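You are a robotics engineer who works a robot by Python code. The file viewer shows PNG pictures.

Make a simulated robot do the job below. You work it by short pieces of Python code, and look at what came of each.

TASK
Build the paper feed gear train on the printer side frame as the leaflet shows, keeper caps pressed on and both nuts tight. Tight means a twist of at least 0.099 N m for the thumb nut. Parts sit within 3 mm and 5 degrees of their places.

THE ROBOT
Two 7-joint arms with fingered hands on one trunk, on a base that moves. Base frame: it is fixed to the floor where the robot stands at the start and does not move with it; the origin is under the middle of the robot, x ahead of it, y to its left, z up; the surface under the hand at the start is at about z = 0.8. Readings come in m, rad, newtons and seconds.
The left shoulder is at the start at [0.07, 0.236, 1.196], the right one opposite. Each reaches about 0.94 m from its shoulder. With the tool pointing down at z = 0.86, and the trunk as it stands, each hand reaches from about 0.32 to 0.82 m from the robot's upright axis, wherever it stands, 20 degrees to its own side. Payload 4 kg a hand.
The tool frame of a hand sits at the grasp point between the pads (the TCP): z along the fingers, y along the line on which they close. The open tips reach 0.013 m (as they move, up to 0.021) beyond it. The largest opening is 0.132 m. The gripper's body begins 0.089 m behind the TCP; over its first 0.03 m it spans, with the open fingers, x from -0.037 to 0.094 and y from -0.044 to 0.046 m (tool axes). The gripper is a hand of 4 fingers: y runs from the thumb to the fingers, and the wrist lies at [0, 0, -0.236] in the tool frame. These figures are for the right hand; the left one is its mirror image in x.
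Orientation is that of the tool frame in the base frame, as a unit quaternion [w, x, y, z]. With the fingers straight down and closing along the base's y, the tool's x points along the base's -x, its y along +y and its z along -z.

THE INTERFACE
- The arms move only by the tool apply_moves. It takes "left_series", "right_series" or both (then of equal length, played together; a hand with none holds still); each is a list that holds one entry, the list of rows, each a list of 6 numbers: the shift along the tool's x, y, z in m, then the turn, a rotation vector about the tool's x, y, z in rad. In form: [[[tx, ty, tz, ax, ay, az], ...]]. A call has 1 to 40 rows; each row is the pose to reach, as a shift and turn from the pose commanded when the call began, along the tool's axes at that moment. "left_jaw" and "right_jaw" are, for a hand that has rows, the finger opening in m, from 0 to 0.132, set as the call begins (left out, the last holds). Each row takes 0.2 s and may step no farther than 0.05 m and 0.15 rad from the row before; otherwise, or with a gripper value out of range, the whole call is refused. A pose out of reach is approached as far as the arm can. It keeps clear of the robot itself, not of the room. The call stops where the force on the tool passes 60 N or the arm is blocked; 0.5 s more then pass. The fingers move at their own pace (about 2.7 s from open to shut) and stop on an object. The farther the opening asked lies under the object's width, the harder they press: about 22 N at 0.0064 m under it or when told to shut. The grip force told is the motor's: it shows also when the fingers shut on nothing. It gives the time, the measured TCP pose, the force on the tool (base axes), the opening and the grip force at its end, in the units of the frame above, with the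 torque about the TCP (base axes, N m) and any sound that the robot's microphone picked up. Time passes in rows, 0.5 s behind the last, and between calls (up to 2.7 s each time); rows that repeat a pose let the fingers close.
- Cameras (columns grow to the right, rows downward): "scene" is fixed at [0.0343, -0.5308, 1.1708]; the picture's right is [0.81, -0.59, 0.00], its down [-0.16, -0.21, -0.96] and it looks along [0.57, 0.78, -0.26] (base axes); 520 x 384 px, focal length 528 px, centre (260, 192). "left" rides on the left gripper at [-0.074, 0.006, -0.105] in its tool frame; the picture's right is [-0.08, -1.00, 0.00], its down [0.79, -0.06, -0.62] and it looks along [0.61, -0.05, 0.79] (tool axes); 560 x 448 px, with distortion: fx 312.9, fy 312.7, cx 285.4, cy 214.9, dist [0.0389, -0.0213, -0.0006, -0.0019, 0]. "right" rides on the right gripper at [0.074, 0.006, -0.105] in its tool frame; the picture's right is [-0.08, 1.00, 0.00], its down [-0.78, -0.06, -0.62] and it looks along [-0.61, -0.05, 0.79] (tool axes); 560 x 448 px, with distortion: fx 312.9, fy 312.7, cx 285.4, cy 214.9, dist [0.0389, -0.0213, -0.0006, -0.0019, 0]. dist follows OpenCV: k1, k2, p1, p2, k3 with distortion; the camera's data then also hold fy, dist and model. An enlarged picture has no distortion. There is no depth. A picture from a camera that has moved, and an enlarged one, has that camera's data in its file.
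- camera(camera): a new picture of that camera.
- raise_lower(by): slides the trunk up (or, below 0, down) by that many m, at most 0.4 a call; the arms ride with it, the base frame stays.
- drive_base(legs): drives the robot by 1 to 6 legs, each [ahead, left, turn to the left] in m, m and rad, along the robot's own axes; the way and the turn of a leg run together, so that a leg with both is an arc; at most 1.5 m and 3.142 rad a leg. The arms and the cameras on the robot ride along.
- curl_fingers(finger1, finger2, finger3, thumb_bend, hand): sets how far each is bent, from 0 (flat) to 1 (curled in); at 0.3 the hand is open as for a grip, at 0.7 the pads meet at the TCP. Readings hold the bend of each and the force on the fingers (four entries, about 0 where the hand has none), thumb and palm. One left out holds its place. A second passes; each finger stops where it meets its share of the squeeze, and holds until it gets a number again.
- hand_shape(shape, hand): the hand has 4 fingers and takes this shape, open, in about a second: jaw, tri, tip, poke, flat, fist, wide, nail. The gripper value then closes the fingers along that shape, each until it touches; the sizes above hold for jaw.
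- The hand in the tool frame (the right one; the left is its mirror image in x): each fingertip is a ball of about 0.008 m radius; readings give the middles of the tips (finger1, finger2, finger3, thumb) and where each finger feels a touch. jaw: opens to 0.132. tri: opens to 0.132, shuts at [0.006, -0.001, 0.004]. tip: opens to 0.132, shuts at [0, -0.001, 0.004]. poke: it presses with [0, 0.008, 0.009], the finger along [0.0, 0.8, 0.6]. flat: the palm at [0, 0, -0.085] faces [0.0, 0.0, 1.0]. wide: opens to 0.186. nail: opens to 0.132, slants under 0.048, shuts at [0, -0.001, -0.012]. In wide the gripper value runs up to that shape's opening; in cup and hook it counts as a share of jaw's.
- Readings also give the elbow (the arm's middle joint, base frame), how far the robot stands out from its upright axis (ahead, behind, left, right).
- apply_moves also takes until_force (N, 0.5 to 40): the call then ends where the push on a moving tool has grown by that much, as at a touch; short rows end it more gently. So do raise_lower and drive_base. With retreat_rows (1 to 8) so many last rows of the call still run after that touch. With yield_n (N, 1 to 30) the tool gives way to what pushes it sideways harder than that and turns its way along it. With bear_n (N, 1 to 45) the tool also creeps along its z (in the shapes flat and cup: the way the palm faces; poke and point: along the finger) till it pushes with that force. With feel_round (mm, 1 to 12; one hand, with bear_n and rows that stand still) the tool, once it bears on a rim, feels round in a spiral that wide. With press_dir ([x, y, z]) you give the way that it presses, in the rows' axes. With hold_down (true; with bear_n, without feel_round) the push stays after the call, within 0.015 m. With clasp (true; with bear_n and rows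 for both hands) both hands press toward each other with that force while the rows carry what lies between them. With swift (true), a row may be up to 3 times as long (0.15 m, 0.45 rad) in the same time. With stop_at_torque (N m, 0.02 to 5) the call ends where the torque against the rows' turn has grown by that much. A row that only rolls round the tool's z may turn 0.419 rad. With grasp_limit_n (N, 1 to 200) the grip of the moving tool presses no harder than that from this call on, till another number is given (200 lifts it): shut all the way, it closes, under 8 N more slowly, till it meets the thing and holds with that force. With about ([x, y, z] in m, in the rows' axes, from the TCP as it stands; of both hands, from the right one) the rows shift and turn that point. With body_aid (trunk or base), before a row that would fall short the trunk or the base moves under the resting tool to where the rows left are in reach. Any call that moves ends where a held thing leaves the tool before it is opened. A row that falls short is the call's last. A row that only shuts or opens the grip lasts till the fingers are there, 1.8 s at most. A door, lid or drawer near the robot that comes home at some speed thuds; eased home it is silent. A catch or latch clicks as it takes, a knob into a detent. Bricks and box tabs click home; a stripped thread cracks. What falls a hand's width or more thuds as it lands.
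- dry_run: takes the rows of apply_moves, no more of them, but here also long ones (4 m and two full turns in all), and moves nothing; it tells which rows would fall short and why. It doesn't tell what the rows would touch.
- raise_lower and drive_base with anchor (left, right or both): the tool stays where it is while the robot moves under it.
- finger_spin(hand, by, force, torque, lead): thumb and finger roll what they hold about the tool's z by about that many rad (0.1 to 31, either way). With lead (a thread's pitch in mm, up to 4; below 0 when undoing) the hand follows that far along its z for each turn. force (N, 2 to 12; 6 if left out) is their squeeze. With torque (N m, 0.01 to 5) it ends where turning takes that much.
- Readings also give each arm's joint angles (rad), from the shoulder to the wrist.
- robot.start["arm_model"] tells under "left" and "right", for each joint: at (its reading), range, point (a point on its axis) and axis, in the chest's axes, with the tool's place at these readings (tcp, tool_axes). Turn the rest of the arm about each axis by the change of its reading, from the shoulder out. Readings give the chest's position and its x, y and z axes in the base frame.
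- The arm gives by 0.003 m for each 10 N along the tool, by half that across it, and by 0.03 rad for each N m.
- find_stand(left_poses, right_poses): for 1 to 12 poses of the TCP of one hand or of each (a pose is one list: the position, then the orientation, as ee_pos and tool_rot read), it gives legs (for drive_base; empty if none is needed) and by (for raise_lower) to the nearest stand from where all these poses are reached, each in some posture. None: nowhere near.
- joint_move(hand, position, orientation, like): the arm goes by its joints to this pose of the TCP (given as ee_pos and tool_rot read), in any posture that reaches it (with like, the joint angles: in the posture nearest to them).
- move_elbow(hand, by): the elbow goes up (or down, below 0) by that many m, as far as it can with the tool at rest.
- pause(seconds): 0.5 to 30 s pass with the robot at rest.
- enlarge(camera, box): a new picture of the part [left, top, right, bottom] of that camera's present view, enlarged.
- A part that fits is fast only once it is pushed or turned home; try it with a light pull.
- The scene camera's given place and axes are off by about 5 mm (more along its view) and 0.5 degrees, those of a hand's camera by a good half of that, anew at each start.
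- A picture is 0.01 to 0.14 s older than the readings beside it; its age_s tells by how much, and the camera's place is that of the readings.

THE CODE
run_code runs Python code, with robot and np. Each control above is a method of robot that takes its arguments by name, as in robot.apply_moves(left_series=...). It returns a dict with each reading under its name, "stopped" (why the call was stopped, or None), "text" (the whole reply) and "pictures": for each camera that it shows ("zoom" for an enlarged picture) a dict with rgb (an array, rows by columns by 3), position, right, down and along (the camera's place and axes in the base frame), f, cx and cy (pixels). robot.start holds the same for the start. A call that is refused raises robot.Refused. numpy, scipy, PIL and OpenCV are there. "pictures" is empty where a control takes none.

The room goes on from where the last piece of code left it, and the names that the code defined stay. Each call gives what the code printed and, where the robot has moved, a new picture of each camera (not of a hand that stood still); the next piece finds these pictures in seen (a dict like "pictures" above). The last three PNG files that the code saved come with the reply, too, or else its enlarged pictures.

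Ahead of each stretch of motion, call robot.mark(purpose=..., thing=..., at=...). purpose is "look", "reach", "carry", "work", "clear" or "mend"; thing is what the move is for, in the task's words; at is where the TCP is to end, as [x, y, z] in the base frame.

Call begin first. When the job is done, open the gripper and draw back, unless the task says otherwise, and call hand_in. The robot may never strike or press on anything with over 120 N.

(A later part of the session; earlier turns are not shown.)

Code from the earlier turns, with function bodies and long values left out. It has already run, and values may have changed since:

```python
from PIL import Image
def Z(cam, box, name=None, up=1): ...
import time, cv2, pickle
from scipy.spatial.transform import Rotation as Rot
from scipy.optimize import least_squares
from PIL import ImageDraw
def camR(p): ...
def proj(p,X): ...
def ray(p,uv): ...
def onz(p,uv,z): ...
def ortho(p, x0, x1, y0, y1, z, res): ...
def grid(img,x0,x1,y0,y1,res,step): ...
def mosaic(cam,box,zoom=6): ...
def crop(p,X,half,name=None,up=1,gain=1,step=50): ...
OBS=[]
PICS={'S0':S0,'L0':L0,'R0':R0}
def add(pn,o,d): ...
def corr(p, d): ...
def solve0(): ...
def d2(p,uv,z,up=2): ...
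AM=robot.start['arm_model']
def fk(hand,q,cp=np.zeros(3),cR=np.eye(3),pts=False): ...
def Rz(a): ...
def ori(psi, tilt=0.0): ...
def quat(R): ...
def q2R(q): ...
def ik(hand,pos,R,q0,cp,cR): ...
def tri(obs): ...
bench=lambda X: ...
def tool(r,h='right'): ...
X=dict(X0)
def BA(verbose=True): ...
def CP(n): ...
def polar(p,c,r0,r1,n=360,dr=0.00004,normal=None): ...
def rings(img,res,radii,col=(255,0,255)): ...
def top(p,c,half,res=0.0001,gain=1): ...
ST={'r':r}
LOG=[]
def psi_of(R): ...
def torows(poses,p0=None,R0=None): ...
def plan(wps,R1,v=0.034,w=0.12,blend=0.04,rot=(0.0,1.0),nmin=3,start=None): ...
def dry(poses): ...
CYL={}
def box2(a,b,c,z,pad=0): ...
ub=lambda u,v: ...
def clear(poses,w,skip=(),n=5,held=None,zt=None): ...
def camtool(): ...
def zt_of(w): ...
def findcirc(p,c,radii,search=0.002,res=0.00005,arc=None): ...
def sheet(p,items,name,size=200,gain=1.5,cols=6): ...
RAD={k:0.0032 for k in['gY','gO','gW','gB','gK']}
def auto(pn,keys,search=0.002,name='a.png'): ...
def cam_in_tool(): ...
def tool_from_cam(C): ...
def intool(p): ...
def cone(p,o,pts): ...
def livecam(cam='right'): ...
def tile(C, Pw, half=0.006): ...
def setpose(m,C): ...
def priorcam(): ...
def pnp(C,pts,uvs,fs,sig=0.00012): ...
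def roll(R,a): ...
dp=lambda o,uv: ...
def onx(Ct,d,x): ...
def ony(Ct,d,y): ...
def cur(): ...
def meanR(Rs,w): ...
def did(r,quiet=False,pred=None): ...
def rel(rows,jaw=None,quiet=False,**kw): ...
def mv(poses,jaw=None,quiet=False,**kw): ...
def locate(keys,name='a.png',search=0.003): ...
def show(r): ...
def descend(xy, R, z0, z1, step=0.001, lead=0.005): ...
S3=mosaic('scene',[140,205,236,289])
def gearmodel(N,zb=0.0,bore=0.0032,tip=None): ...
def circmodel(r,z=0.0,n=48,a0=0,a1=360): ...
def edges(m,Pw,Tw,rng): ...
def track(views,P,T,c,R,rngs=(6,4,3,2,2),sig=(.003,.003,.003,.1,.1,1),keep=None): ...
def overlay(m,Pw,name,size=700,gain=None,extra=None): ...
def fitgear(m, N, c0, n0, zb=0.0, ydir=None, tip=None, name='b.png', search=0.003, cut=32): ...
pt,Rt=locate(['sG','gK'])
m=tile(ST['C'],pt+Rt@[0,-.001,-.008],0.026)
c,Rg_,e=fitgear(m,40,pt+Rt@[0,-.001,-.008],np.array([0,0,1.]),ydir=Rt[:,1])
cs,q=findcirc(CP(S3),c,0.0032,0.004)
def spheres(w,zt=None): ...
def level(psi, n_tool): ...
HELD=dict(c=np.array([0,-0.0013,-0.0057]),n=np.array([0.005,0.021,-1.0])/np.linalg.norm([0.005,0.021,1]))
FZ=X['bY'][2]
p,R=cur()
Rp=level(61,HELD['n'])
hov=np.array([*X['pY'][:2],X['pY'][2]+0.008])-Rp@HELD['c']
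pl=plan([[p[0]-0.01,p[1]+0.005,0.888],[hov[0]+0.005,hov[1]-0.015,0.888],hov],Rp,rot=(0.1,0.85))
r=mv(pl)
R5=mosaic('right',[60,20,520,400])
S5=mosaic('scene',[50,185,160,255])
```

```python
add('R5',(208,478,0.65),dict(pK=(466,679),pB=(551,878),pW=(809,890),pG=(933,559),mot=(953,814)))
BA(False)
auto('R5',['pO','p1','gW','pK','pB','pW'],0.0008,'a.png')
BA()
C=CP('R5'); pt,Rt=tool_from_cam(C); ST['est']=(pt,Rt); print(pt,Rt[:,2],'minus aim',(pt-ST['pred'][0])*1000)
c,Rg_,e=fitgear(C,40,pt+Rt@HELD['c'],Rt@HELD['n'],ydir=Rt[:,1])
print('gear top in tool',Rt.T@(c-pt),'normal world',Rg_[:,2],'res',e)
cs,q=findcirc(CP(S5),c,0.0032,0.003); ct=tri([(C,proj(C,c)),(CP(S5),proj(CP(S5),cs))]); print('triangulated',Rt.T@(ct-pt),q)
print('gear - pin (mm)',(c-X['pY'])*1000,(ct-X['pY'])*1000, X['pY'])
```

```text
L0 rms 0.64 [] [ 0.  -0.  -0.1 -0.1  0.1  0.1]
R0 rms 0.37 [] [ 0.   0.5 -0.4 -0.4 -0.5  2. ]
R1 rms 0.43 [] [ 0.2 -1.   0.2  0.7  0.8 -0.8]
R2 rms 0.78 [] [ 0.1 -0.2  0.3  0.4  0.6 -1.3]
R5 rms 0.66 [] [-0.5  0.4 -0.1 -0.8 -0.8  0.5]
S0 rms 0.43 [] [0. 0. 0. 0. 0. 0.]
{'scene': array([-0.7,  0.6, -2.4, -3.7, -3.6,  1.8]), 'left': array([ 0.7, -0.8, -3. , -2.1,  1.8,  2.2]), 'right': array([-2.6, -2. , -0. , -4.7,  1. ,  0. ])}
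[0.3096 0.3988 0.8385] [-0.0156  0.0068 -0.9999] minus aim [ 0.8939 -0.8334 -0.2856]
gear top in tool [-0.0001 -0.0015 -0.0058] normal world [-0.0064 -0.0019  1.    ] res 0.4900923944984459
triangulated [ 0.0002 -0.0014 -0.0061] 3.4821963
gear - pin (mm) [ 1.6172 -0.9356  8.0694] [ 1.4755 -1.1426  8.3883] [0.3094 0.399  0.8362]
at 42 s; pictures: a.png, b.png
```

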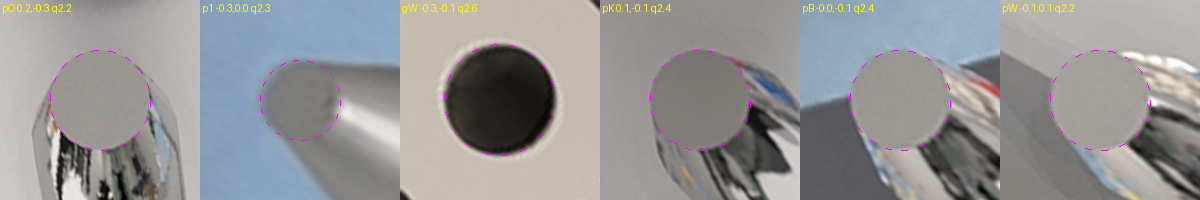

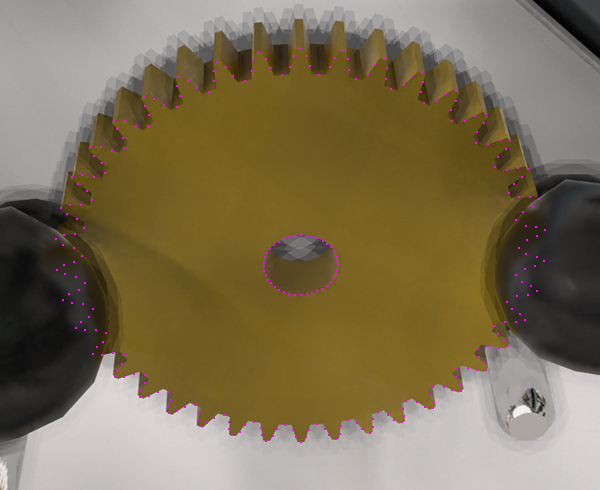

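```python
HELD['c']=np.array([0.0,-0.0015,-0.0059])
def part(): p,R=cur(); return p+R@HELD['c']
def shiftto(target,n=3):
    p,R=cur(); d=np.array(target)-part(); return [(p+d*f,R) for f in (1-np.cos(np.pi*np.arange(1,n+1)/n))/2]
r=mv(shiftto(X['pY']+[0,0,0.0058]))
locate(['pO','pK','pB','pW','p1']); print('gear - pin',(part()-X['pY'])*1000)
```

```text
t=42.5 | pos [0.3077 0.4002 0.8346] psi 60.9 z [-0.016  0.007] | F [0.4, -0.1, 0.5] T [0.02, -0.01, -0.01] | open 0.0312 grip 4.8 ff [0.1, 4.5, 0.0, 0.0, 4.4]
    ['right_touch: [-, [-0.0009, 0.0177, -0.0041], -, [0.0003, -0.0209, -0.0043]]']
located [0.3085 0.3997 0.8359] z-axis [-0.0139  0.0069 -0.9999] psi 60.98 shift [-0.8  0.7 -0.6 -0.2 -0.7 -0.4] max res 0.07
   located minus aim (mm): [ 0.5 -0.  -0.3] turn (mrad) [ 0.1 -1.8 -1.4]
gear - pin [ 0.4794 -0.0356  5.5264]
at 43 s; pictures: scene, right, a.png
```

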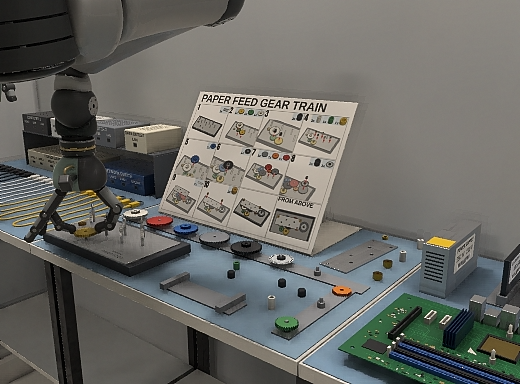

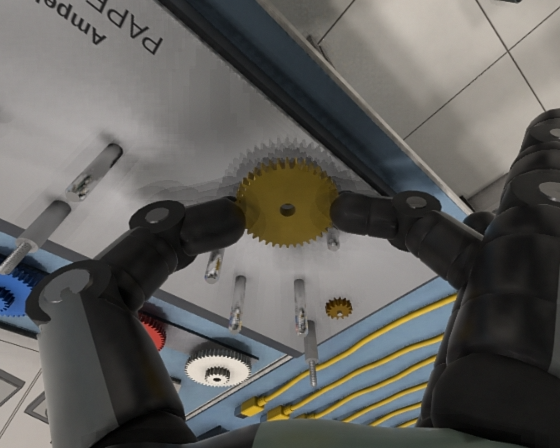

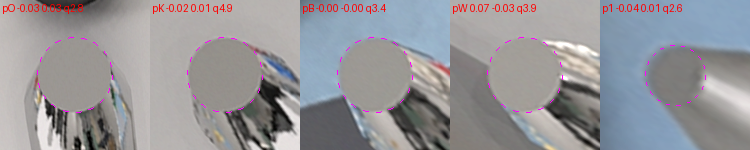

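```python
def sink(target_xy,dz,step=0.0015,lat=2):
    p,R=cur(); d=np.r_[np.array(target_xy)-part()[:2],0]; n=int(np.ceil(dz/step))
    return [(p+d*min(1,(i+1)/lat)-[0,0,dz*(i+1)/n],R) for i in range(n)]
r=mv(sink(X['pY'][:2],0.012,lat=1),until_force=3)
locate(['pO','pK','pB','pW','p1']); print('gear - pin',(part()-X['pY'])*1000,'top above frame',(part()[2]-FZ)*1000)
S5=mosaic('scene',[50,195,136,259]); crop(CP(S5),X['pY'],(200,110),'b.png',2.2,1.4)
```

```text
t=44.5 | pos [0.3074 0.4006 0.8228] psi 60.9 z [-0.016  0.007] | F [-0.5, -1.1, 0.8] T [-0.01, 0.02, 0.01] | open 0.0312 grip 5.0 ff [0.0, 4.8, 0.1, 0.1, 5.2]
    ['right_touch: [-, [-0.0005, 0.0184, -0.0039], -, [-0.0004, -0.021, -0.0038]]']
located [0.3082 0.4002 0.8236] z-axis [-0.0142  0.0067 -0.9999] psi 61.00 shift [-0.4  1.2 -0.5 -0.4 -0.8  0.1] max res 0.09
   located minus aim (mm): [ 0.2  0.5 -0.2] turn (mrad) [-0.2  0.3  0.3]
gear - pin [ 0.1579  0.4551 -6.7006] top above frame 4.543375523340054
at 44 s; pictures: scene, right, a.png, b.png
```

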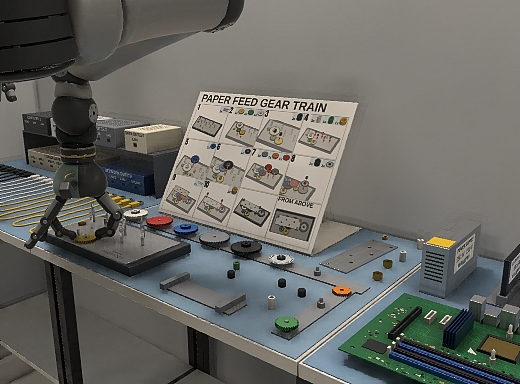

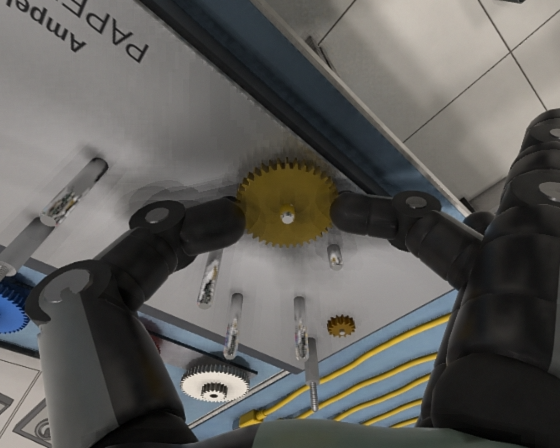

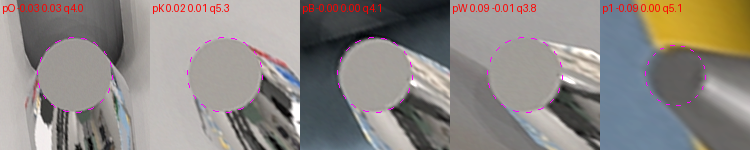

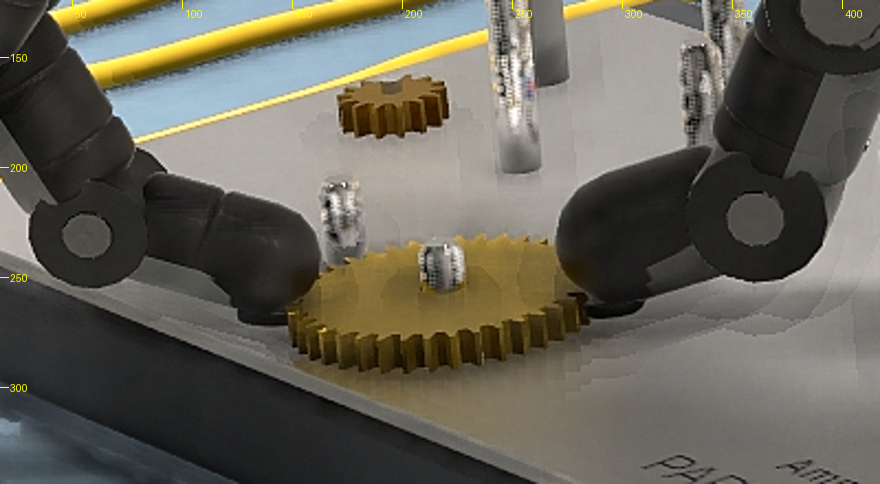

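```python
def teeth(p,c,rtip,arc=None):
    I,a,rr=polar(p,c,rtip-0.0016,rtip-0.0005,n=1440); s=I.mean(1); s=s-s.mean(0)
    if arc is not None:
        w=(np.cos(a-np.radians(arc[0]))>np.cos(np.radians(arc[1])))[:,None]; s=(s-s[w[:,0]].mean(0))*w
    F=np.fft.rfft(s,axis=0); A=np.linalg.norm(F,axis=1); A[:9]=0; return int(A.argmax())
zg=X['rE'][2]-0.0018
for nm,pn,k,z,rt in [('green','R0','rG',zg,.016),('white','R1','gW',zg,.027),('whiteS','R1','gW',X['gW'][2],.009),('blue','R1','gB',zg,.025),('blueS','R1','gB',X['gW'][2],.011),('black','R1','gK',zg,.029),('blackS','R1','gK',X['gW'][2],.009),('grey','R1','rE',zg,.030),('orange','R0','gO',X['gO'][2],.015),('red','R1','rR',zg,.028),('mot','R1','mot',FZ+.005,.008)]:
    print(nm,teeth(CP(pn),[*X[k][:2],z],rt),end='; ')
print()
for a,b in [('mot','pW'),('pW','pG'),('pG','pY'),('pW','pB'),('pB','pK'),('pK','pR'),('pR','pO'),('pO','pE'),('p1','p2')]: print(a,b,'%.2f'%(np.linalg.norm((X[a]-X[b])[:2])*1000),end='; ')
print(); print({k:round((X[k][2]-FZ)*1000,2) for k in['pY','pW','s1','p1','mot','bY']},X['bY'][2])
def phase(m,c,N,tip=None,keepf=None):
    # direction of one tooth (base frame), for a level gear whose top face has its middle at c
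    P,T,n=gearmodel(N,tip=tip); P,T=P[:n],T[:n]; sc=[]; ph=np.linspace(0,2*np.pi/N,36,endpoint=False)
    for a in ph:
        Pw=c+P@Rz(a).T; k=np.ones(n,bool) if keepf is None else keepf(Pw); sc.append(np.sqrt(edges(m,Pw[k],(T@Rz(a).T)[k],1)[4]).mean())
    return ph[int(np.argmax(cv2.blur(np.tile(sc,3)[None],(3,1))[0][36:72]))]
C5=CP('R5'); cm=np.array([*X['mot'][:2],FZ+0.005]); PH={'mot':phase(C5,cm,14)}
P,T,n=gearmodel(14); overlay(C5,cm+P[:n]@Rz(PH['mot']).T,'a.png',300)
m=tile(ST['C'],part(),0.026); pt,Rt=cur(); c,Rg_,e=fitgear(m,40,part(),np.array([0,0,1.]),ydir=Rt[:,1])
PH['Y']=np.arctan2(Rg_[1,0],Rg_[0,0]); print(np.degrees(PH['mot']),np.degrees(PH['Y']),(c-X['bY'])*1000,Rg_[:,2])
```

```text
green 30; white 52; whiteS 18; blue 48; blueS 20; black 55; blackS 16; grey 58; orange 28; red 54; mot 14; 
mot pW 32.96; pW pG 40.83; pG pY 34.97; pW pB 33.01; pB pK 38.00; pK pR 34.94; pR pO 40.96; pO pE 42.86; p1 p2 150.93; 
{'pY': np.float64(11.24), 'pW': np.float64(32.21), 's1': np.float64(23.9), 'p1': np.float64(38.19), 'mot': np.float64(6.14), 'bY': np.float64(-0.34)} 0.8246372459875208
17.857142857142858 5.490011575823647 [3.9473 6.1191 1.2436] [0.0247 0.0196 0.9995]
at 44 s; pictures: a.png, b.png
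```

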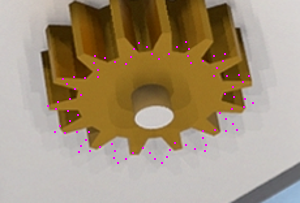

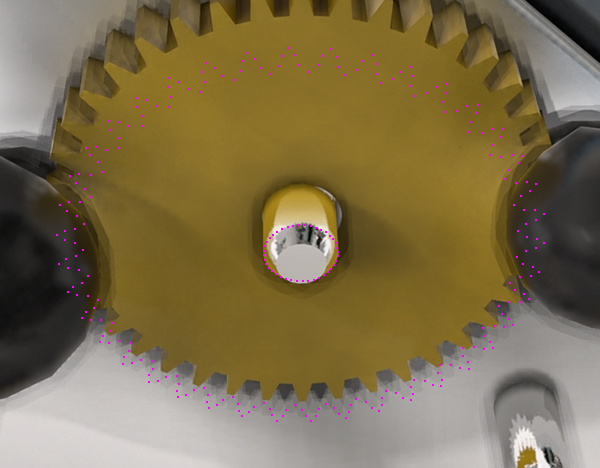

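```python
FZ=X['bY'][2]
P,T,n=gearmodel(14); best=None
for dz in np.arange(0.003,0.0062,0.0004):
    cm=np.array([*X['mot'][:2],FZ+dz]); a=phase(C5,cm,14); sc=np.sqrt(edges(C5,cm+P[:n]@Rz(a).T,T[:n]@Rz(a).T,1)[4]).mean()
    if best is None or sc>best[0]: best=(sc,dz,a,cm)
print(best); PH['mot']=best[2]; i1=overlay(C5,best[3]+P[:n]@Rz(best[2]).T,None,400)
cy=np.array([*X['pY'][:2],FZ+0.005]); P,T,n=gearmodel(40); a=phase(m,cy,40)
c,Rg_,e=track([m],P[:n],T[:n],cy,Rz(a),keep=lambda vi,Pw:abs((Pw-cy)@Rt[:,1])<0.017)
PH['Y']=np.arctan2(Rg_[1,0],Rg_[0,0]); print((c-X['bY'])*1000,Rg_[:,2],e); i2=overlay(m,c+P[:n]@Rg_.T,None,400)
def side(ims,name):
    W=sum(i.width for i in ims); o=Image.new('RGB',(W,max(i.height for i in ims))); x=0
    for i in ims: o.paste(i,(x,0)); x+=i.width
    o.save(name)
side([i1,i2],'a.png')
def meshphase(pa,Na,pha,pb,Nb):
    al=np.arctan2(*(X[pb]-X[pa])[1::-1]); fa=(al-pha)*Na/(2*np.pi)
    return (al+np.pi-(0.5-fa)*2*np.pi/Nb)%(2*np.pi/Nb)
def wrapN(a,N): return (a+np.pi/N)%(2*np.pi/N)-np.pi/N
w=meshphase('mot',14,PH['mot'],'pW',52); g_=meshphase('pW',52,w,'pG',30); y_=meshphase('pG',30,g_,'pY',40)
print('yellow should turn by deg',np.degrees(wrapN(y_-PH['Y'],40)))
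```

```text
(np.float32(1.3844409), np.float64(0.004600000000000001), np.float64(0.037399912542735635), array([0.3312, 0.4893, 0.8292]))
[0.3059 0.5838 4.66  ] [-0.0071  0.0005  1.    ] 0.46855684670198766
yellow should turn by deg -2.252208672682587
at 44 s; pictures: a.png
```

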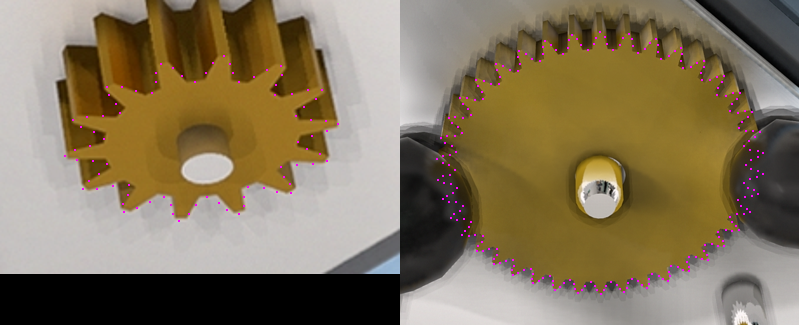

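```python
def keepobs(name,sig=1.5):
    C,ks,pts,uvs=ST['locobs']; c=livecam(); PICS[name]=dict({k:c[k] for k in('position','right','down','along')},f=1877.,cx=0.,cy=0.,cam='right',sig=sig)
    for k,uv in zip(ks,uvs): OBS.append((name,k,*(np.array(uv)*1877)))
locate(['pO','pK','pB','pW','p1','pY','pG'],'a.png',0.0015); keepobs('R6')
robot.mark(purpose='work',thing='yellow gear',at=list(map(float,cur()[0])))
def turnabout(cw,deg,n=2,dz=0):
    p,R=cur(); return [(cw+Rz(np.radians(deg*f))@(p-cw)+[0,0,dz*f],Rz(np.radians(deg*f))@R) for f in np.arange(1,n+1)/n]
mv(turnabout(part(),-2.25)); PH['Y']=y_
CYL['yellow']=[*X['pY'][:2],.021,FZ+.005]
gg=np.array([*X['rG'][:2],zg]); p,R=cur()
robot.mark(purpose='clear',thing='yellow gear',at=[float(p[0]),float(p[1]),0.88])
pl=[(p,R)]*2+plan([p+[0,0,0.06]],R,v=0.025,nmin=4)[:0]
way=plan([p+[0,0,0.066],[gg[0]-0.02,gg[1]+0.05,0.885],[gg[0],gg[1],0.86],[gg[0],gg[1],0.829]],ori(78),v=0.045,rot=(0.15,0.9),blend=0.05)
print(len(way),clear(pl+way,0.044,skip=['frame','framebase','yellow'],zt=(.0825,0))); dry(pl+way)
```

```text
located [0.3081 0.4002 0.8235] z-axis [-0.0146  0.0052 -0.9999] psi 61.03 shift [-0.3  1.1 -0.4  1.4 -0.7  0. ] max res 0.40
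   located minus aim (mm): [ 0.1  0.4 -0.4] turn (mrad) [-1.7  0.8  0.9]
t=45.2 | pos [0.307  0.4005 0.8227] psi 58.8 z [-0.015  0.006] | F [0.2, -0.6, 1.3] T [0.0, 0.0, -0.01] | open 0.0312 grip 4.9 ff [0.1, 4.6, 0.0, 0.0, 5.4]
    ['right_touch: [-, [-0.0018, 0.0186, -0.0036], -, [-0.0008, -0.0217, -0.0037]]']
19 pinK 9.5(thumb@0), pinR 9.8(thumb@0), pinO 10.4(thumb@0), green 17.2(finger@20), pinY 17.7(thumb@0)
dry: right hand would fall short: row 13, 14, 15, 16, 17, 18, 19, 20, 21 (row 13: joint 4, 5 at its end (1 is at the shoulder); short by 0.041 m and 0.035 rad; another posture of the arm reaches the last pose; with body_aid the robot looks for a place from which the rows are in reach)
right fingertips at the last pose, as now bent (base frame): [[0.334, -0.046, 0.831], [0.407, -0.038, 0.839], [0.352, -
at 45 s; pictures: scene, a.png
```

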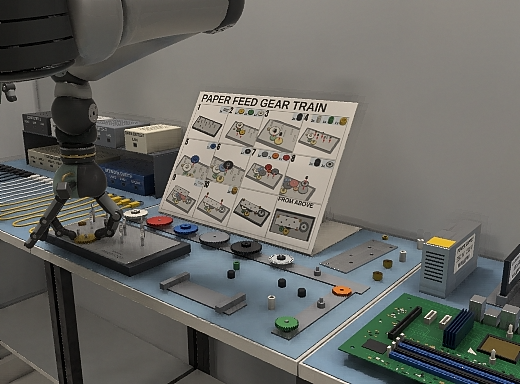

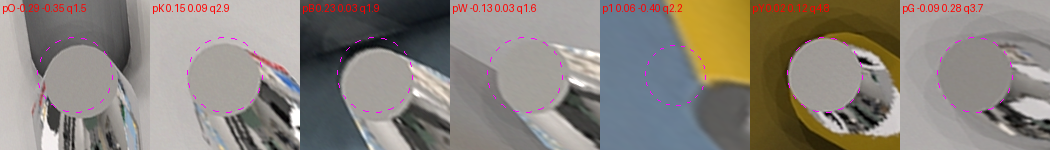

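```python
OBS[:]=[o for o in OBS if o[0]!='R6']
def _loc(keys,name='a.png',search=0.003):
    C=priorcam(); T={}
    for k in keys:
        m=tile(C,X[k],np.max(RAD[k])+search+0.001)
        if m is None: print('out of view',k)
        else: T[k]=m
    ks=list(T); C2=C
    for sr in (search,0.0009):
        F=[findcirc(setpose(T[k],C2),X[k],RAD[k],sr) for k in ks]; Cf=C2
        uvs=[(lambda cc:cc[:2]/cc[2])((c-C2['position'])@camR(C2)) for c,q in F]; pts=[X[k] for k in ks]
        C2,d,e=pnp(C,pts,uvs,None)
    ims=[]
    for k,(c,q),ee in zip(ks,F,e):
        radii=np.atleast_1d(RAD[k]); half=max(radii)*1.5+0.001; res=2*half/130
        t=top(setpose(T[k],Cf),c,half,res); t=np.clip(t*min(4,200/max(20,np.percentile(t,97))),0,255).astype(np.uint8)
        im=Image.fromarray(rings(t,res,radii)); ImageDraw.Draw(im).text((2,2),'%s %.2f %.2f q%.1f'%(k,*ee,q),fill=(255,0,0)); ims.append(np.array(im))
    Image.fromarray(np.hstack(ims)).save(name)
    pt,Rt=tool_from_cam(C2); ST['C']=C2; ST['loc']=(pt,Rt); ST['locobs']=(C,ks,pts,uvs)
    print('located',pt,'z-axis',Rt[:2,2],'psi %.2f'%psi_of(Rt),'shift',(d[:3]*1000).round(1),'max res %.2f'%abs(e).max())
    return pt,Rt
locate(['pO','pK','pB','pW','p1','pY','pG']); keepobs('R6'); BA(False); FZ=X['bY'][2]; print(X['pY'],X['pG'],X['rG'],FZ)
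locate(['pO','pK','pB','pW','p1','pY','pG'])
p,R=cur(); gg=np.array([*X['rG'][:2],X['rG'][2]-0.0018])
way=plan([p+[0,0,0.066],[0.47,0.22,0.885],[gg[0]+0.03,gg[1]+0.03,0.86],[gg[0],gg[1],0.827]],ori(78),v=0.045,rot=(0.15,0.9),blend=0.1)
pl=[(p,R)]*2
print(len(way),clear(pl+way,0.044,skip=['frame','framebase','yellow'],zt=(.0825,0))); dry(pl+way)
```

```text
located [0.3078 0.4    0.8235] z-axis [-0.0146  0.0048] psi 58.69 shift [-0.6  0.3 -0.2] max res 0.08
   located minus aim (mm): [-0.4 -0.2 -0. ] turn (mrad) [-0.9  0.2 -1.6]
[0.3091 0.3992 0.8361] [0.3061 0.434  0.8361] [ 0.4303 -0.0424  0.818 ] 0.8244749663914619
located [0.3073 0.4001 0.8233] z-axis [-0.0148  0.0045] psi 58.65 shift [-0.2  0.1 -0. ] max res 0.05
   located minus aim (mm): [-0.8 -0.1 -0.2] turn (mrad) [-1.3  0.4 -2.3]
20 pinK 9.9(thumb@0), pinO 10.1(thumb@0), pinR 10.4(thumb@0), green 15.4(finger@21), pinY 17.5(thumb@0)
dry: right hand would fall short: row 18, 19, 20, 21, 22 (row 18: joint 3, 5 at its end (1 is at the shoulder); short by 0.004 m and 0.0 rad; another posture of the arm reaches the last pose; with body_aid the robot looks for a place from which the rows are in reach)
right fingertips at the last pose, as now bent (base frame): [[0.335, -0.046, 0.829], [0.408, -0.038, 0.837], [0.354, -0.003, 0.826], [0.
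at 45 s; pictures: scene, a.png
```

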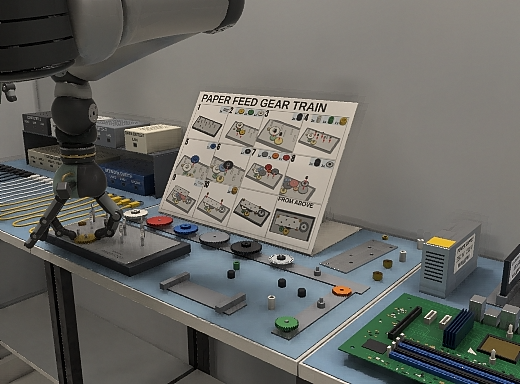

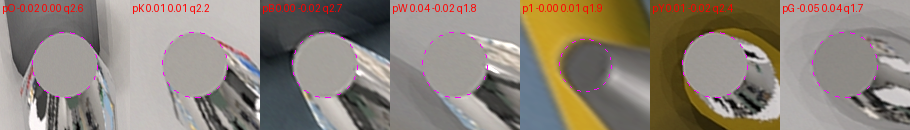

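```python
rr=ST['r']; cp=np.array(rr['chest position']); cR=np.array(rr['chest axes']).T; print(rr['right_joint angles'],rr['right_elbow'],cp)
def swivel(pos,R,cp,q0):
    out=[]
    lo,hi=np.array(AM['right']['range']).T
    for j3 in np.arange(-2.7,-1.3,0.15):
        def f(q):
            qq=np.r_[q[:2],j3,q[2:]]; p_,o=fk('right',qq,cp,cR); return np.r_[(p_-pos)*10,Rot.from_matrix(o@R.T).as_rotvec()]
        s=least_squares(f,np.r_[q0[:2],q0[3:]]); q=np.r_[s.x[:2],j3,s.x[2:]]
        if s.cost<1e-8: print(q.round(2),'m %.2f'%np.min(np.minimum(q-lo,hi-q)),fk('right',q,cp,cR,True)[2][3].round(2))
swivel(np.array([gg[0],gg[1],0.812]),ori(78),cp,np.array([1.9,1.6,-2.2,2.3,-1.3,0,0]))
def short(poses):
    t=robot.dry_run(right_series=[torows(poses)])['text']; return t.split('\n')[0][:170]
for psi,tl,via in [(78,0,[0.52,0.2,0.885]),(78,4,[0.47,0.22,0.885]),(78,-4,[0.47,0.22,0.885]),(100,0,[0.47,0.22,0.885])]:
    way=plan([p+[0,0,0.066],via,[gg[0]+0.05,gg[1]+0.0,0.87],[gg[0],gg[1],0.84],[gg[0],gg[1],0.812]],ori(psi,tl),v=0.045,rot=(0.15,0.9),blend=0.1)
    print(psi,tl,len(way),short(way))
```

```text
[1.721, 0.126, -1.925, 1.948, -1.192, 0.023, 1.272] [0.4567, 0.181, 1.2386] [-0.0253  0.2004  1.1971]
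[ 2.65  1.91 -2.7   2.3  -1.71 -0.27 -0.27] m -0.25 [ 0.28 -0.28  1.09]
[ 2.39  1.78 -2.55  2.31 -1.55 -0.23 -0.26] m -0.08 [ 0.29 -0.29  1.14]
[ 2.19  1.74 -2.4   2.31 -1.48 -0.22 -0.26] m -0.01 [ 0.3  -0.29  1.16]
[ 2.01  1.71 -2.25  2.31 -1.43 -0.21 -0.26] m 0.03 [ 0.3  -0.29  1.17]
[ 1.84  1.7  -2.1   2.32 -1.4  -0.2  -0.25] m 0.06 [ 0.3  -0.29  1.18]
[ 1.68  1.69 -1.95  2.32 -1.38 -0.19 -0.25] m 0.09 [ 0.3  -0.29  1.18]
[ 1.51  1.68 -1.8   2.32 -1.35 -0.19 -0.25] m 0.11 [ 0.31 -0.29  1.19]
[ 1.35  1.68 -1.65  2.32 -1.33 -0.18 -0.24] m 0.13 [ 0.31 -0.29  1.2 ]
[ 1.19  1.68 -1.5   2.32 -1.31 -0.18 -0.24] m 0.15 [ 0.31 -0.28  1.2 ]
[ 1.02  1.68 -1.35  2.32 -1.29 -0.18 -0.24] m 0.18 [ 0.31 -0.28  1.21]
78 0 23 right hand would fall short: row 17, 18, 19, 20, 21, 22, 23 (row 17: joint 3, 5 at its end (1 is at the shoulder); short by 0.006 m and 0.0 rad; another posture of the ar
78 4 22 right hand would fall short: row 16, 17, 18, 19, 20, 21, 22 (row 16: joint 3, 5 at its end (1 is at the shoulder); short by 0.01 m and 0.0 rad; another posture of the arm
78 -4 22 right hand would fall short: row 17, 18, 19, 20, 21, 22 (row 17: joint 3, 5 at its end (1 is at the shoulder); short by 0.024 m and 0.017 rad; another posture of the arm 
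100 0 22 right hand would fall short: row 17, 18, 19, 20, 21, 22 (row 17: joint 3, 5 at its end (1 is at the shoulder); short by 0.032 m and 0.035 rad; another posture of the arm
at 45 s; pictures: scene
```

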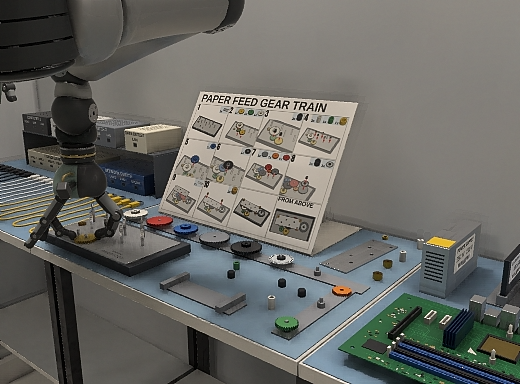

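```python
def follow(poses,q,cp):
    lo,hi=np.array(AM['right']['range']).T; q=np.array(q); worst=9
    for pos,R in poses:
        for it in range(12):
            p_,o,P,A=fk('right',q,cp,cR,True); e=np.r_[pos-p_,Rot.from_matrix(R@o.T).as_rotvec()*0.3]
            J=np.vstack([np.cross(A,p_-P).T,A.T*0.3]); q=q+J.T@np.linalg.solve(J@J.T+1e-5*np.eye(6),e)*0.7
        worst=min(worst,np.min(np.minimum(q-lo,hi-q)))
    return q,worst
q0=rr['right_joint angles']
for up in (0,0.05,0.08,0.12):
    st=(p+[0,0,max(up,0.066)],R)
    way=plan([[0.47,0.22,0.885],[gg[0]+0.02,gg[1]+0.02,0.86],[gg[0],gg[1],0.812]],ori(78),v=0.02,start=st,blend=0.1)
    q,w_=follow([st]+way,q0,cp+[0,0,up]); print(up,q.round(2),'worst %.2f'%w_)
    s=''
    for n,(pp,psi,tl) in {'sW3':(X['sW3'],14,12),'sY':(X['sY'],14,12),'gW':(X['gW'],104,0),'p1':(X['p1'],90,0),'sW1':(X['sW1'],80,0)}.items():
        q,e,mg=ik('right',pp,ori(psi,tl),np.array([1.7,0.5,-1.9,1.3,-1.2,0.3,1.6-np.radians(psi)+0.2]),cp+[0,0,up],cR); s+='%s e%.0f m%.2f j4=%.2f; '%(n,e*1000,mg,q[3])
    print('   ',s)
swivel(np.array([gg[0],gg[1],0.812]),ori(78),cp+[0,0,0.08],np.array([1.9,1.6,-2.2,2.3,-1.3,0,0]))
```

```text
0 [ 2.01  1.71 -2.24  2.31 -1.43 -0.21 -0.25] worst -0.03
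    sW3 e0 m0.38 j4=0.75; sY e0 m0.39 j4=0.82; gW e0 m0.26 j4=1.05; p1 e0 m0.32 j4=1.53; sW1 e0 m0.12 j4=2.27; 
0.05 [ 1.94  1.65 -2.39  2.23 -1.22 -0.29 -0.32] worst 0.15
    sW3 e0 m0.46 j4=0.65; sY e0 m0.46 j4=0.71; gW e0 m0.24 j4=0.95; p1 e0 m0.31 j4=1.47; sW1 e0 m0.24 j4=2.19; 
0.08 [ 1.88  1.59 -2.47  2.18 -1.08 -0.32 -0.35] worst 0.10
    sW3 e0 m0.51 j4=0.55; sY e0 m0.50 j4=0.61; gW e0 m0.22 j4=0.86; p1 e0 m0.30 j4=1.42; sW1 e0 m0.32 j4=2.14; 
0.12 [ 1.78  1.48 -2.54  2.1  -0.87 -0.34 -0.38] worst 0.02
    sW3 e0 m0.37 j4=0.40; sY e0 m0.40 j4=0.44; gW e0 m0.18 j4=0.71; p1 e0 m0.30 j4=1.34; sW1 e0 m0.42 j4=2.05; 
[ 2.12  1.59 -2.7   2.18 -1.09 -0.33 -0.35] m -0.13 [ 0.33 -0.27  1.26]
[ 1.97  1.59 -2.55  2.18 -1.08 -0.32 -0.35] m 0.02 [ 0.33 -0.27  1.26]
[ 1.82  1.59 -2.4   2.18 -1.08 -0.32 -0.35] m 0.17 [ 0.33 -0.27  1.26]
[ 1.66  1.58 -2.25  2.18 -1.07 -0.32 -0.35] m 0.32 [ 0.33 -0.27  1.26]
[ 1.51  1.58 -2.1   2.18 -1.07 -0.32 -0.35] m 0.33 [ 0.33 -0.27  1.26]
[ 1.36  1.58 -1.95  2.18 -1.07 -0.32 -0.35] m 0.33 [ 0.33 -0.27  1.26]
[ 1.21  1.58 -1.8   2.18 -1.07 -0.32 -0.35] m 0.33 [ 0.33 -0.27  1.26]
[ 1.06  1.58 -1.65  2.18 -1.06 -0.32 -0.35] m 0.33 [ 0.33 -0.27  1.26]
[ 0.91  1.58 -1.5   2.18 -1.06 -0.32 -0.35] m 0.33 [ 0.33 -0.27  1.26]
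[ 0.76  1.58 -1.35  2.18 -1.06 -0.32 -0.35] m 0.33 [ 0.33 -0.27  1.26]
at 45 s; pictures: none, as the robot has not moved
```

```python
robot.mark(purpose='clear',thing='yellow gear',at=[float(p[0]),float(p[1]),float(p[2]+0.045)])
rel([[0,0,0,0,0,0],[0,0,-0.001,0,0,0]],jaw=0.044)
p,R=cur(); r=did(robot.raise_lower(by=0.045),pred=(p+[0,0,0.045],R)); print(r['right_fingertips'])
p,R=cur()
way=plan([p+[0.02,-0.02,0.02],[0.48,0.22,0.885],[gg[0]+0.02,gg[1]+0.01,0.86],[gg[0],gg[1],0.827]],ori(78),v=0.045,rot=(0.1,0.9),blend=0.1)
print(len(way),clear(way,0.044,zt=(.0825,0))); print(short(way+[(np.array([gg[0],gg[1],0.811]),ori(78))]))
S5=mosaic('scene',[50,195,136,259]); crop(CP(S5),X['pY'],(200,110),'a.png',2,1.4)
```

```text
t=47.1 | pos [0.307  0.4009 0.8239] psi 58.8 z [-0.015  0.006] | F [0.1, -0.4, -0.6] T [0.01, -0.03, 0.0] | open 0.0428 grip 0.1 ff [0.0, 0.0, 0.1, 0.0, 0.0]
t=48.2 | pos [0.3066 0.4018 0.8686] psi 58.8 z [-0.015  0.006] | F [-0.5, -0.9, -0.8] T [-0.01, 0.0, 0.0] | open 0.0425 grip 0.0 ff [0.0, 0.0, 0.0, 0.0, 0.1]
[[0.023, 0.1025, -0.0122], [0.0001, 0.0293, -0.0109], [-0.0225, 0.1018, -0.0106], [0.0002, -0.0321, -0.0127]]
19 green 15.4(finger@18), pegrG 20.7(finger@18), pinE 21.2(spare@7), pinK 21.6(thumb@0), pinO 22.3(spare@6)
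every row is in reach
at 48 s; pictures: scene, right, left, a.png
```

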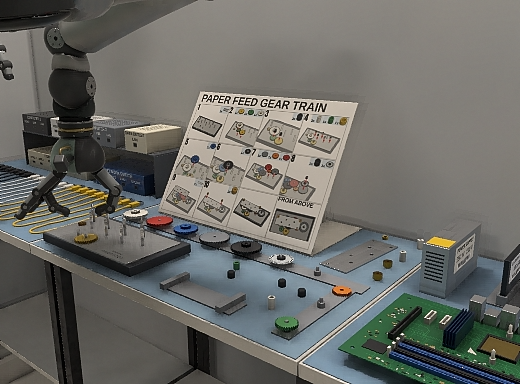

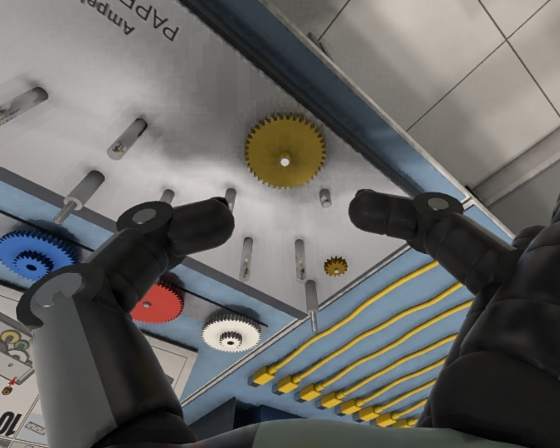

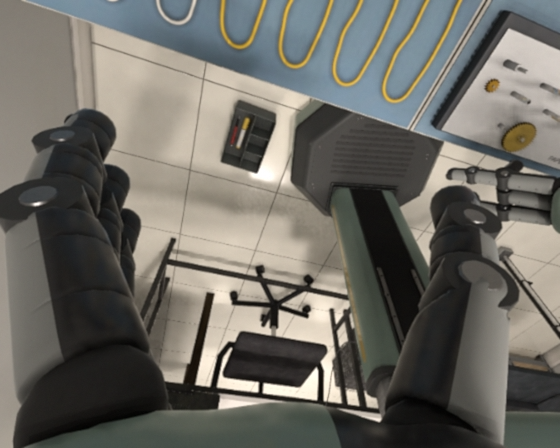

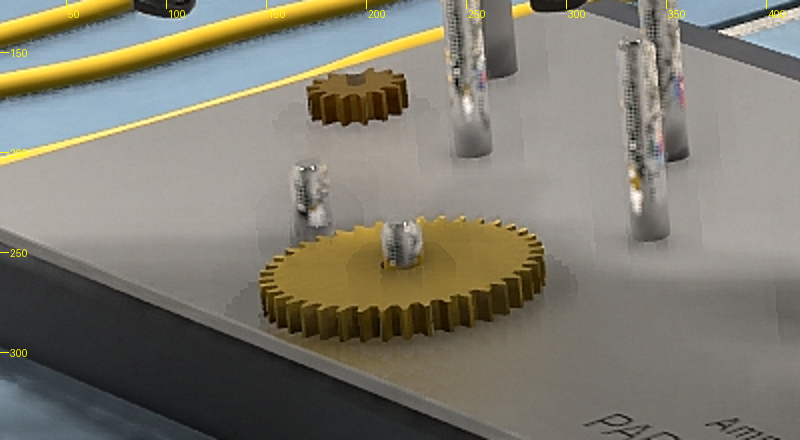

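```python
locate(['pO','pB','pW','p1','p2','pY','pG','gW','gB']); keepobs('R7')
m=tile(ST['C'],[*X['pY'][:2],FZ+0.005],0.024); cy=np.array([*X['pY'][:2],FZ+0.005]); P,T,n=gearmodel(40)
c,Rg_,e=track([m],P[:n],T[:n],cy,Rz(phase(m,cy,40))); PH['Y']=np.arctan2(Rg_[1,0],Rg_[0,0]); print('yellow',(c-X['bY'])*1000,Rg_[:,2],e,'phase err',np.degrees(wrapN(y_-PH['Y'],40)))
p,R=cur()
way=plan([p+[0.02,-0.02,0.02],[0.48,0.22,0.885],[gg[0]+0.02,gg[1]+0.01,0.86],[gg[0],gg[1],0.824]],ori(78),v=0.042,rot=(0.1,0.9),blend=0.1)
robot.mark(purpose='reach',thing='green gear',at=[float(gg[0]),float(gg[1]),0.81])
r=mv(way,jaw=0.042); print(r['right_joint angles'])
locate(['rG','sW1','c3','r2','c2'],'b.png',0.004)
```

```text
located [0.3077 0.4007 0.8684] z-axis [-0.0161  0.0044] psi 58.74 shift [-0.1 -0.2 -0. ] max res 0.97
   located minus aim (mm): [ 0.4  0.3 -0.7] turn (mrad) [-0.9  1.5 -0.7]
yellow [-0.1293  0.238   4.4339] [0.0018 0.0021 1.    ] 0.4723254958408838 phase err -0.16878993523401095
t=53.3 | pos [ 0.4298 -0.0421  0.8238] psi 78.0 z [0.003 0.003] | F [0.0, 0.2, 0.5] T [0.0, -0.03, -0.03] | open 0.0416 grip 0.1 ff [0.1, 0.0, 0.0, 0.0, 0.1]
[1.827, 1.672, -2.224, 2.267, -1.271, -0.274, -0.3]
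located [ 0.4299 -0.0421  0.8234] z-axis [0.0041 0.0029] psi 77.98 shift [-0.  -0.4  0.4] max res 0.32
   located minus aim (mm): [-0.5  0.3 -0.6] turn (mrad) [ 2.9 -4.1 -0.3]
at 53 s; pictures: scene, right, a.png, b.png
```

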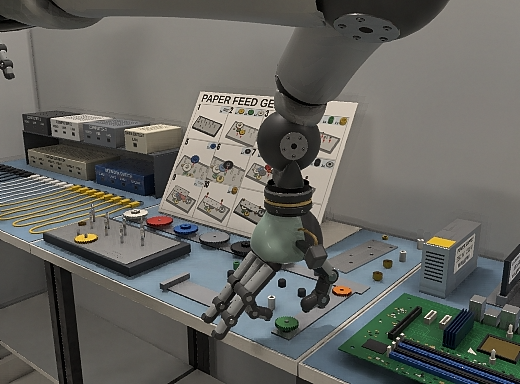

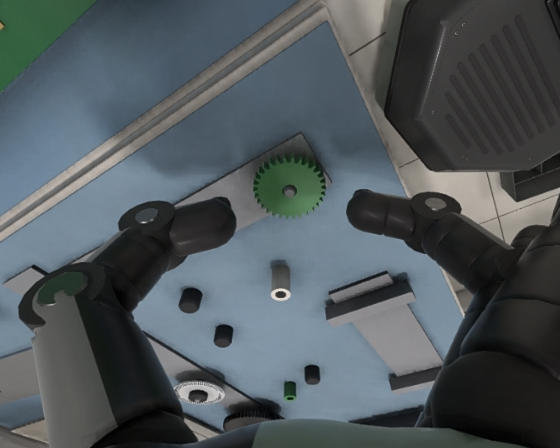

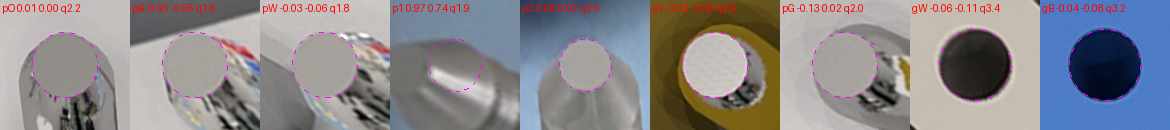

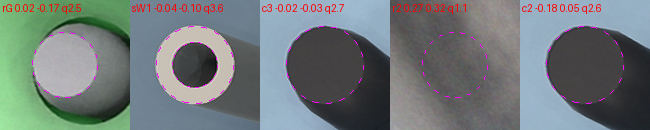

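```python
OBS[:]=[o for o in OBS if not(o[0]=='R7' and o[1]=='p1')]
locate(['rG','sW1','c3','c2','c1','sG'],'a.png'); keepobs('R8')
def gearpose(c0,N,n0=(0,0,1),ydir=None,half=None,name='b.png',cut=30,sig=(.002,.002,.002,.05,.05,1),m=None,scan=0.0015):
    # outline-only fit of a wheel's top face, c0 must be within about 1.5 mm
    rt=(N/2+1)*1e-3; m=m or tile(ST['C'],c0,rt+0.004); P,T,n=gearmodel(N); P,T=P[:n],T[:n]; c0=np.array(c0,float)
    R0=Rot.align_vectors([np.array(n0,float)],[[0,0,1]])[0].as_matrix()
    keep=lambda vi,Pw: np.ones(len(Pw),bool) if ydir is None else abs((Pw-c0)@ydir)<rt*np.cos(np.radians(cut))
    best=None; gr=np.arange(-scan,scan+1e-6,0.0005) if scan else [0]
    for a in np.linspace(0,2*np.pi/N,10,endpoint=False):
        R=R0@Rz(a); Q=P@R.T; TT=T@R.T; k=keep(0,c0+Q); Q,TT=Q[k],TT[k]
        for dx in gr:
            for dy in gr:
                cc=c0+[dx,dy,0]; sc=np.sqrt(edges(m,cc+Q,TT,2)[3]).mean()
                if best is None or sc>best[0]: best=(sc,cc,R)
    c,R,e=track([m],P,T,best[1],best[2],rngs=(5,4,3,3,2,2),keep=keep,sig=sig)
    if name: overlay(m,c+P@R.T,name,420)
    return c,R,np.arctan2(R[1,0],R[0,0]),e
c,Rg_,ph,e=gearpose(gg,30); print(c,c-gg,Rg_[:,2],np.degrees(ph),e)
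need=meshphase('pY',40,PH['Y'],'pG',30); print('turn needed',np.degrees(wrapN(need-ph,30)))
```

```text
located [ 0.4298 -0.0422  0.8234] z-axis [0.0037 0.0032] psi 77.91 shift [-0.2 -0.3  0.1] max res 0.36
   located minus aim (mm): [-0.5  0.2 -0.6] turn (mrad) [ 3.2 -3.7 -1.6]
[ 0.4305 -0.0419  0.8154] [ 0.0001  0.0005 -0.0008] [-0.003   0.0019  1.    ] 9.13804147199268 0.47980744998943803
turn needed 1.4060450059913872
at 53 s; pictures: a.png, b.png
```

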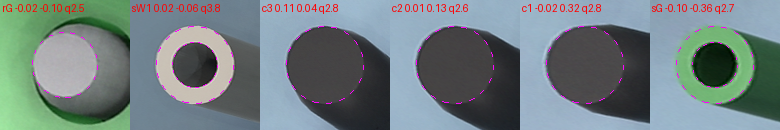

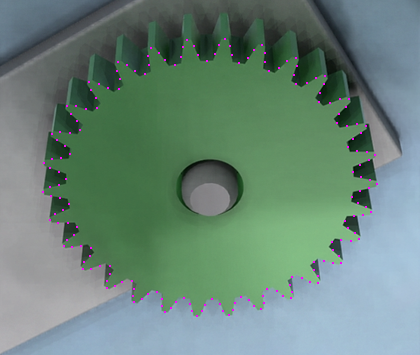

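```python
cG=np.array([0.4304,-0.0422,0.8159]); Rg=ori(78); tgt=cG-Rg@np.array([0,-0.0013,-0.0062])
print(clear([(tgt,Rg)],0.042,skip=['green']))
r=mv(plan([tgt],Rg,v=0.006,nmin=4))
pt,Rt=locate(['rG','sW1','c3','c2']); print('gear in tool',Rt.T@(cG-pt))
```

```text
pegrG 14.5(finger@0), pegr2 31.1(thumb@0), bar2 54.1(spare@0), sW1 58.3(thumb@0), c3 72.9(thumb@0)
t=54.3 | pos [ 0.4274 -0.0432  0.8108] psi 77.9 z [-0.003 -0.005] | F [-0.2, -1.4, 0.2] T [0.03, -0.01, 0.0] | open 0.0416 grip 0.0 ff [0.1, 0.1, 0.0, 0.0, 0.1]
located [ 0.4281 -0.0426  0.8095] z-axis [-0.003  -0.0043] psi 77.98 shift [0.4 0.4 0.4] max res 0.10
   located minus aim (mm): [-1.1 -0.6 -0.2] turn (mrad) [-4.3  3.  -0.4]
gear in tool [-0.0008 -0.0022 -0.0064]
at 54 s; pictures: scene, right, a.png
```

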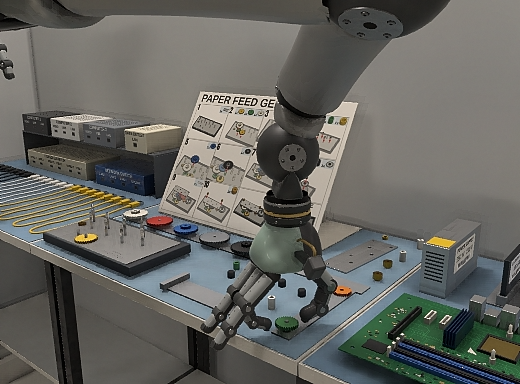

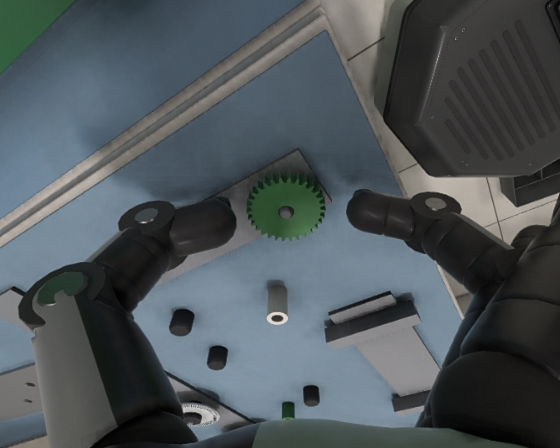

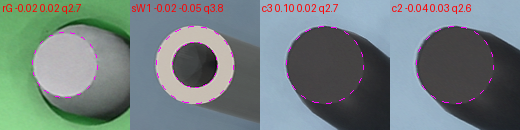

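```python
r=rel([[-0.0004,-0.0005,0,0,0,0]]*5,jaw=0.0,grasp_limit_n=5)
if 0.018<r['right_opening']<0.033:
    robot.mark(purpose='carry',thing='green gear',at=[float(X['pG'][0]),float(X['pG'][1]),0.824])
    p,R=cur(); r=mv([(p+[0,0,z],R) for z in (0.002,0.006,0.012,0.018,0.021)]); print(r['right_fingertips'])
pt,Rt=locate(['sW1','c3','c2','c1'])
c,Rg_,ph,e=gearpose(pt+Rt@[-0.0005,-0.0013,-0.0064],30,ydir=Rt[:,1],cut=40); print('in tool',Rt.T@(c-pt),'normal',Rg_[:,2],np.degrees(ph),e)
```

```text
t=56.8 | pos [ 0.4285 -0.0422  0.8104] psi 78.0 z [-0.003 -0.005] | F [0.3, -0.6, 2.0] T [-0.02, 0.0, -0.01] | open 0.0214 grip 4.8 ff [0.0, 5.1, 0.0, 0.0, 4.9]
    ['right_mean force: [-0.09, -0.12, 2.02]', 'right_touch: [-, [-0.002, 0.0126, -0.0037], -, [-0.0007, -0.0171, -0.0041]]']
t=58.3 | pos [ 0.4286 -0.0406  0.8318] psi 77.9 z [-0.003 -0.005] | F [0.6, 0.2, -0.3] T [-0.03, 0.02, 0.0] | open 0.0208 grip 5.0 ff [0.0, 4.5, 0.1, 0.0, 4.6]
    ['right_touch: [-, [-0.0018, 0.0111, -0.0038], -, [-0.0002, -0.0166, -0.004]]']
[[0.0225, 0.0836, 0.0006], [-0.0003, 0.0169, -0.01], [-0.023, 0.0816, 0.0012], [0.0005, -0.0236, -0.0125]]
located [ 0.4289 -0.0413  0.8308] z-axis [-0.0039 -0.0033] psi 77.91 shift [ 0.2 -0.3  0.2] max res 0.16
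   located minus aim (mm): [ 0.3  0.9 -0. ] turn (mrad) [ 1.8  0.6 -1.3]
in tool [-0.0005 -0.0021 -0.0049] normal [-0.0119 -0.0141  0.9998] 8.277942942415267 0.4482810065347424
at 58 s; pictures: scene, right, a.png, b.png
```

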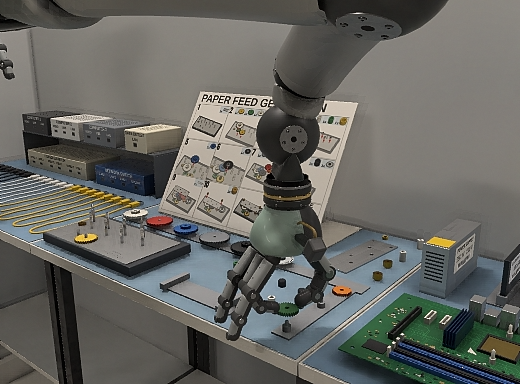

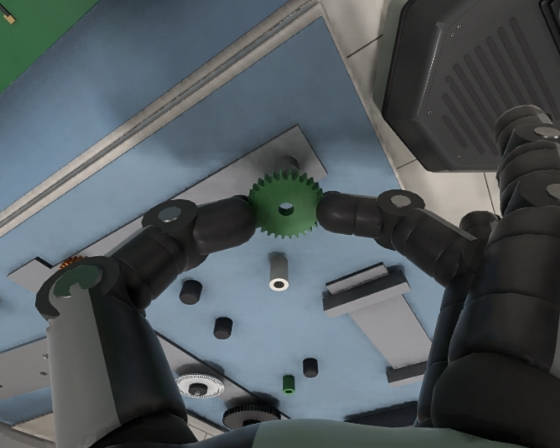

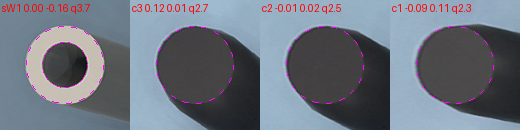

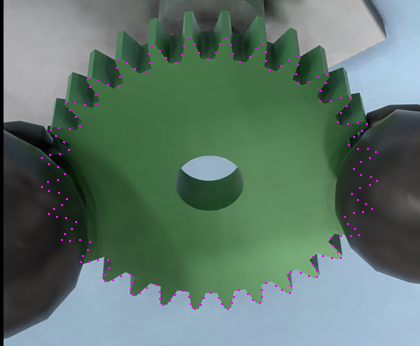

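```python
def sethold(c,Rg_,ph,N,bias=0.0004):
    pt,Rt=cur(); d=ST['C']['position']-c; c=c+bias*d/np.linalg.norm(d)
    HELD.update(c=Rt.T@(c-pt),n=Rt.T@Rg_[:,2],ph=ph-np.radians(psi_of(Rt)),N=N); print('held',HELD['c'],'n',HELD['n'])
def meshpsi(need,psi):
    return psi+np.degrees(wrapN(need-HELD['ph']-np.radians(psi),HELD['N']))
def at(target,R): return np.array(target)-R@HELD['c']
sethold(c,Rg_,ph,30); CYL.pop('green')
psi=meshpsi(need,76); Rp=level(psi,HELD['n']); print(psi)
for ps in (psi,psi-12): Rq=level(ps,HELD['n']); print(ps,clear([(at([*X['pG'][:2],FZ+0.005],Rq),Rq)],0.033,skip=['pinG','frame'],zt=(.082,0.001)))
hov=at(X['pG']+[0,0,0.008],Rp); p,R=cur()
way=plan([p+[0.02,0.01,0.035],[0.48,0.22,0.888],[hov[0]+0.003,hov[1]-0.015,0.888],hov],Rp,v=0.04,rot=(0.1,0.85),blend=0.08)
print(len(way),clear(way,0.022,held=(0.016,0),zt=(.082,0.001)),short(way))
```

```text
held [-0.0003 -0.0021 -0.0052] n [ 0.0203  0.0118 -0.9997]
80.17121439842492
80.17121439842492 pinB 0.4(thumb@0), framebase 2.2(thumb@0), yellow 7.5(thumb@0), pinK 9.1(thumb@0), pinW 15.2(thumb@0)
68.17121439842492 pinK -0.2(thumb@0), framebase 2.2(thumb@0), yellow 2.9(thumb@0), pinB 9.1(thumb@0), pinY 19.4(thumb@0)
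23 pinG 7.0(held@22), pinB 8.0(thumb@22), yellow 9.4(held@22), pinK 10.6(thumb@21), frame 13.6(held@22) every row is in reach
at 58 s; pictures: scene
```

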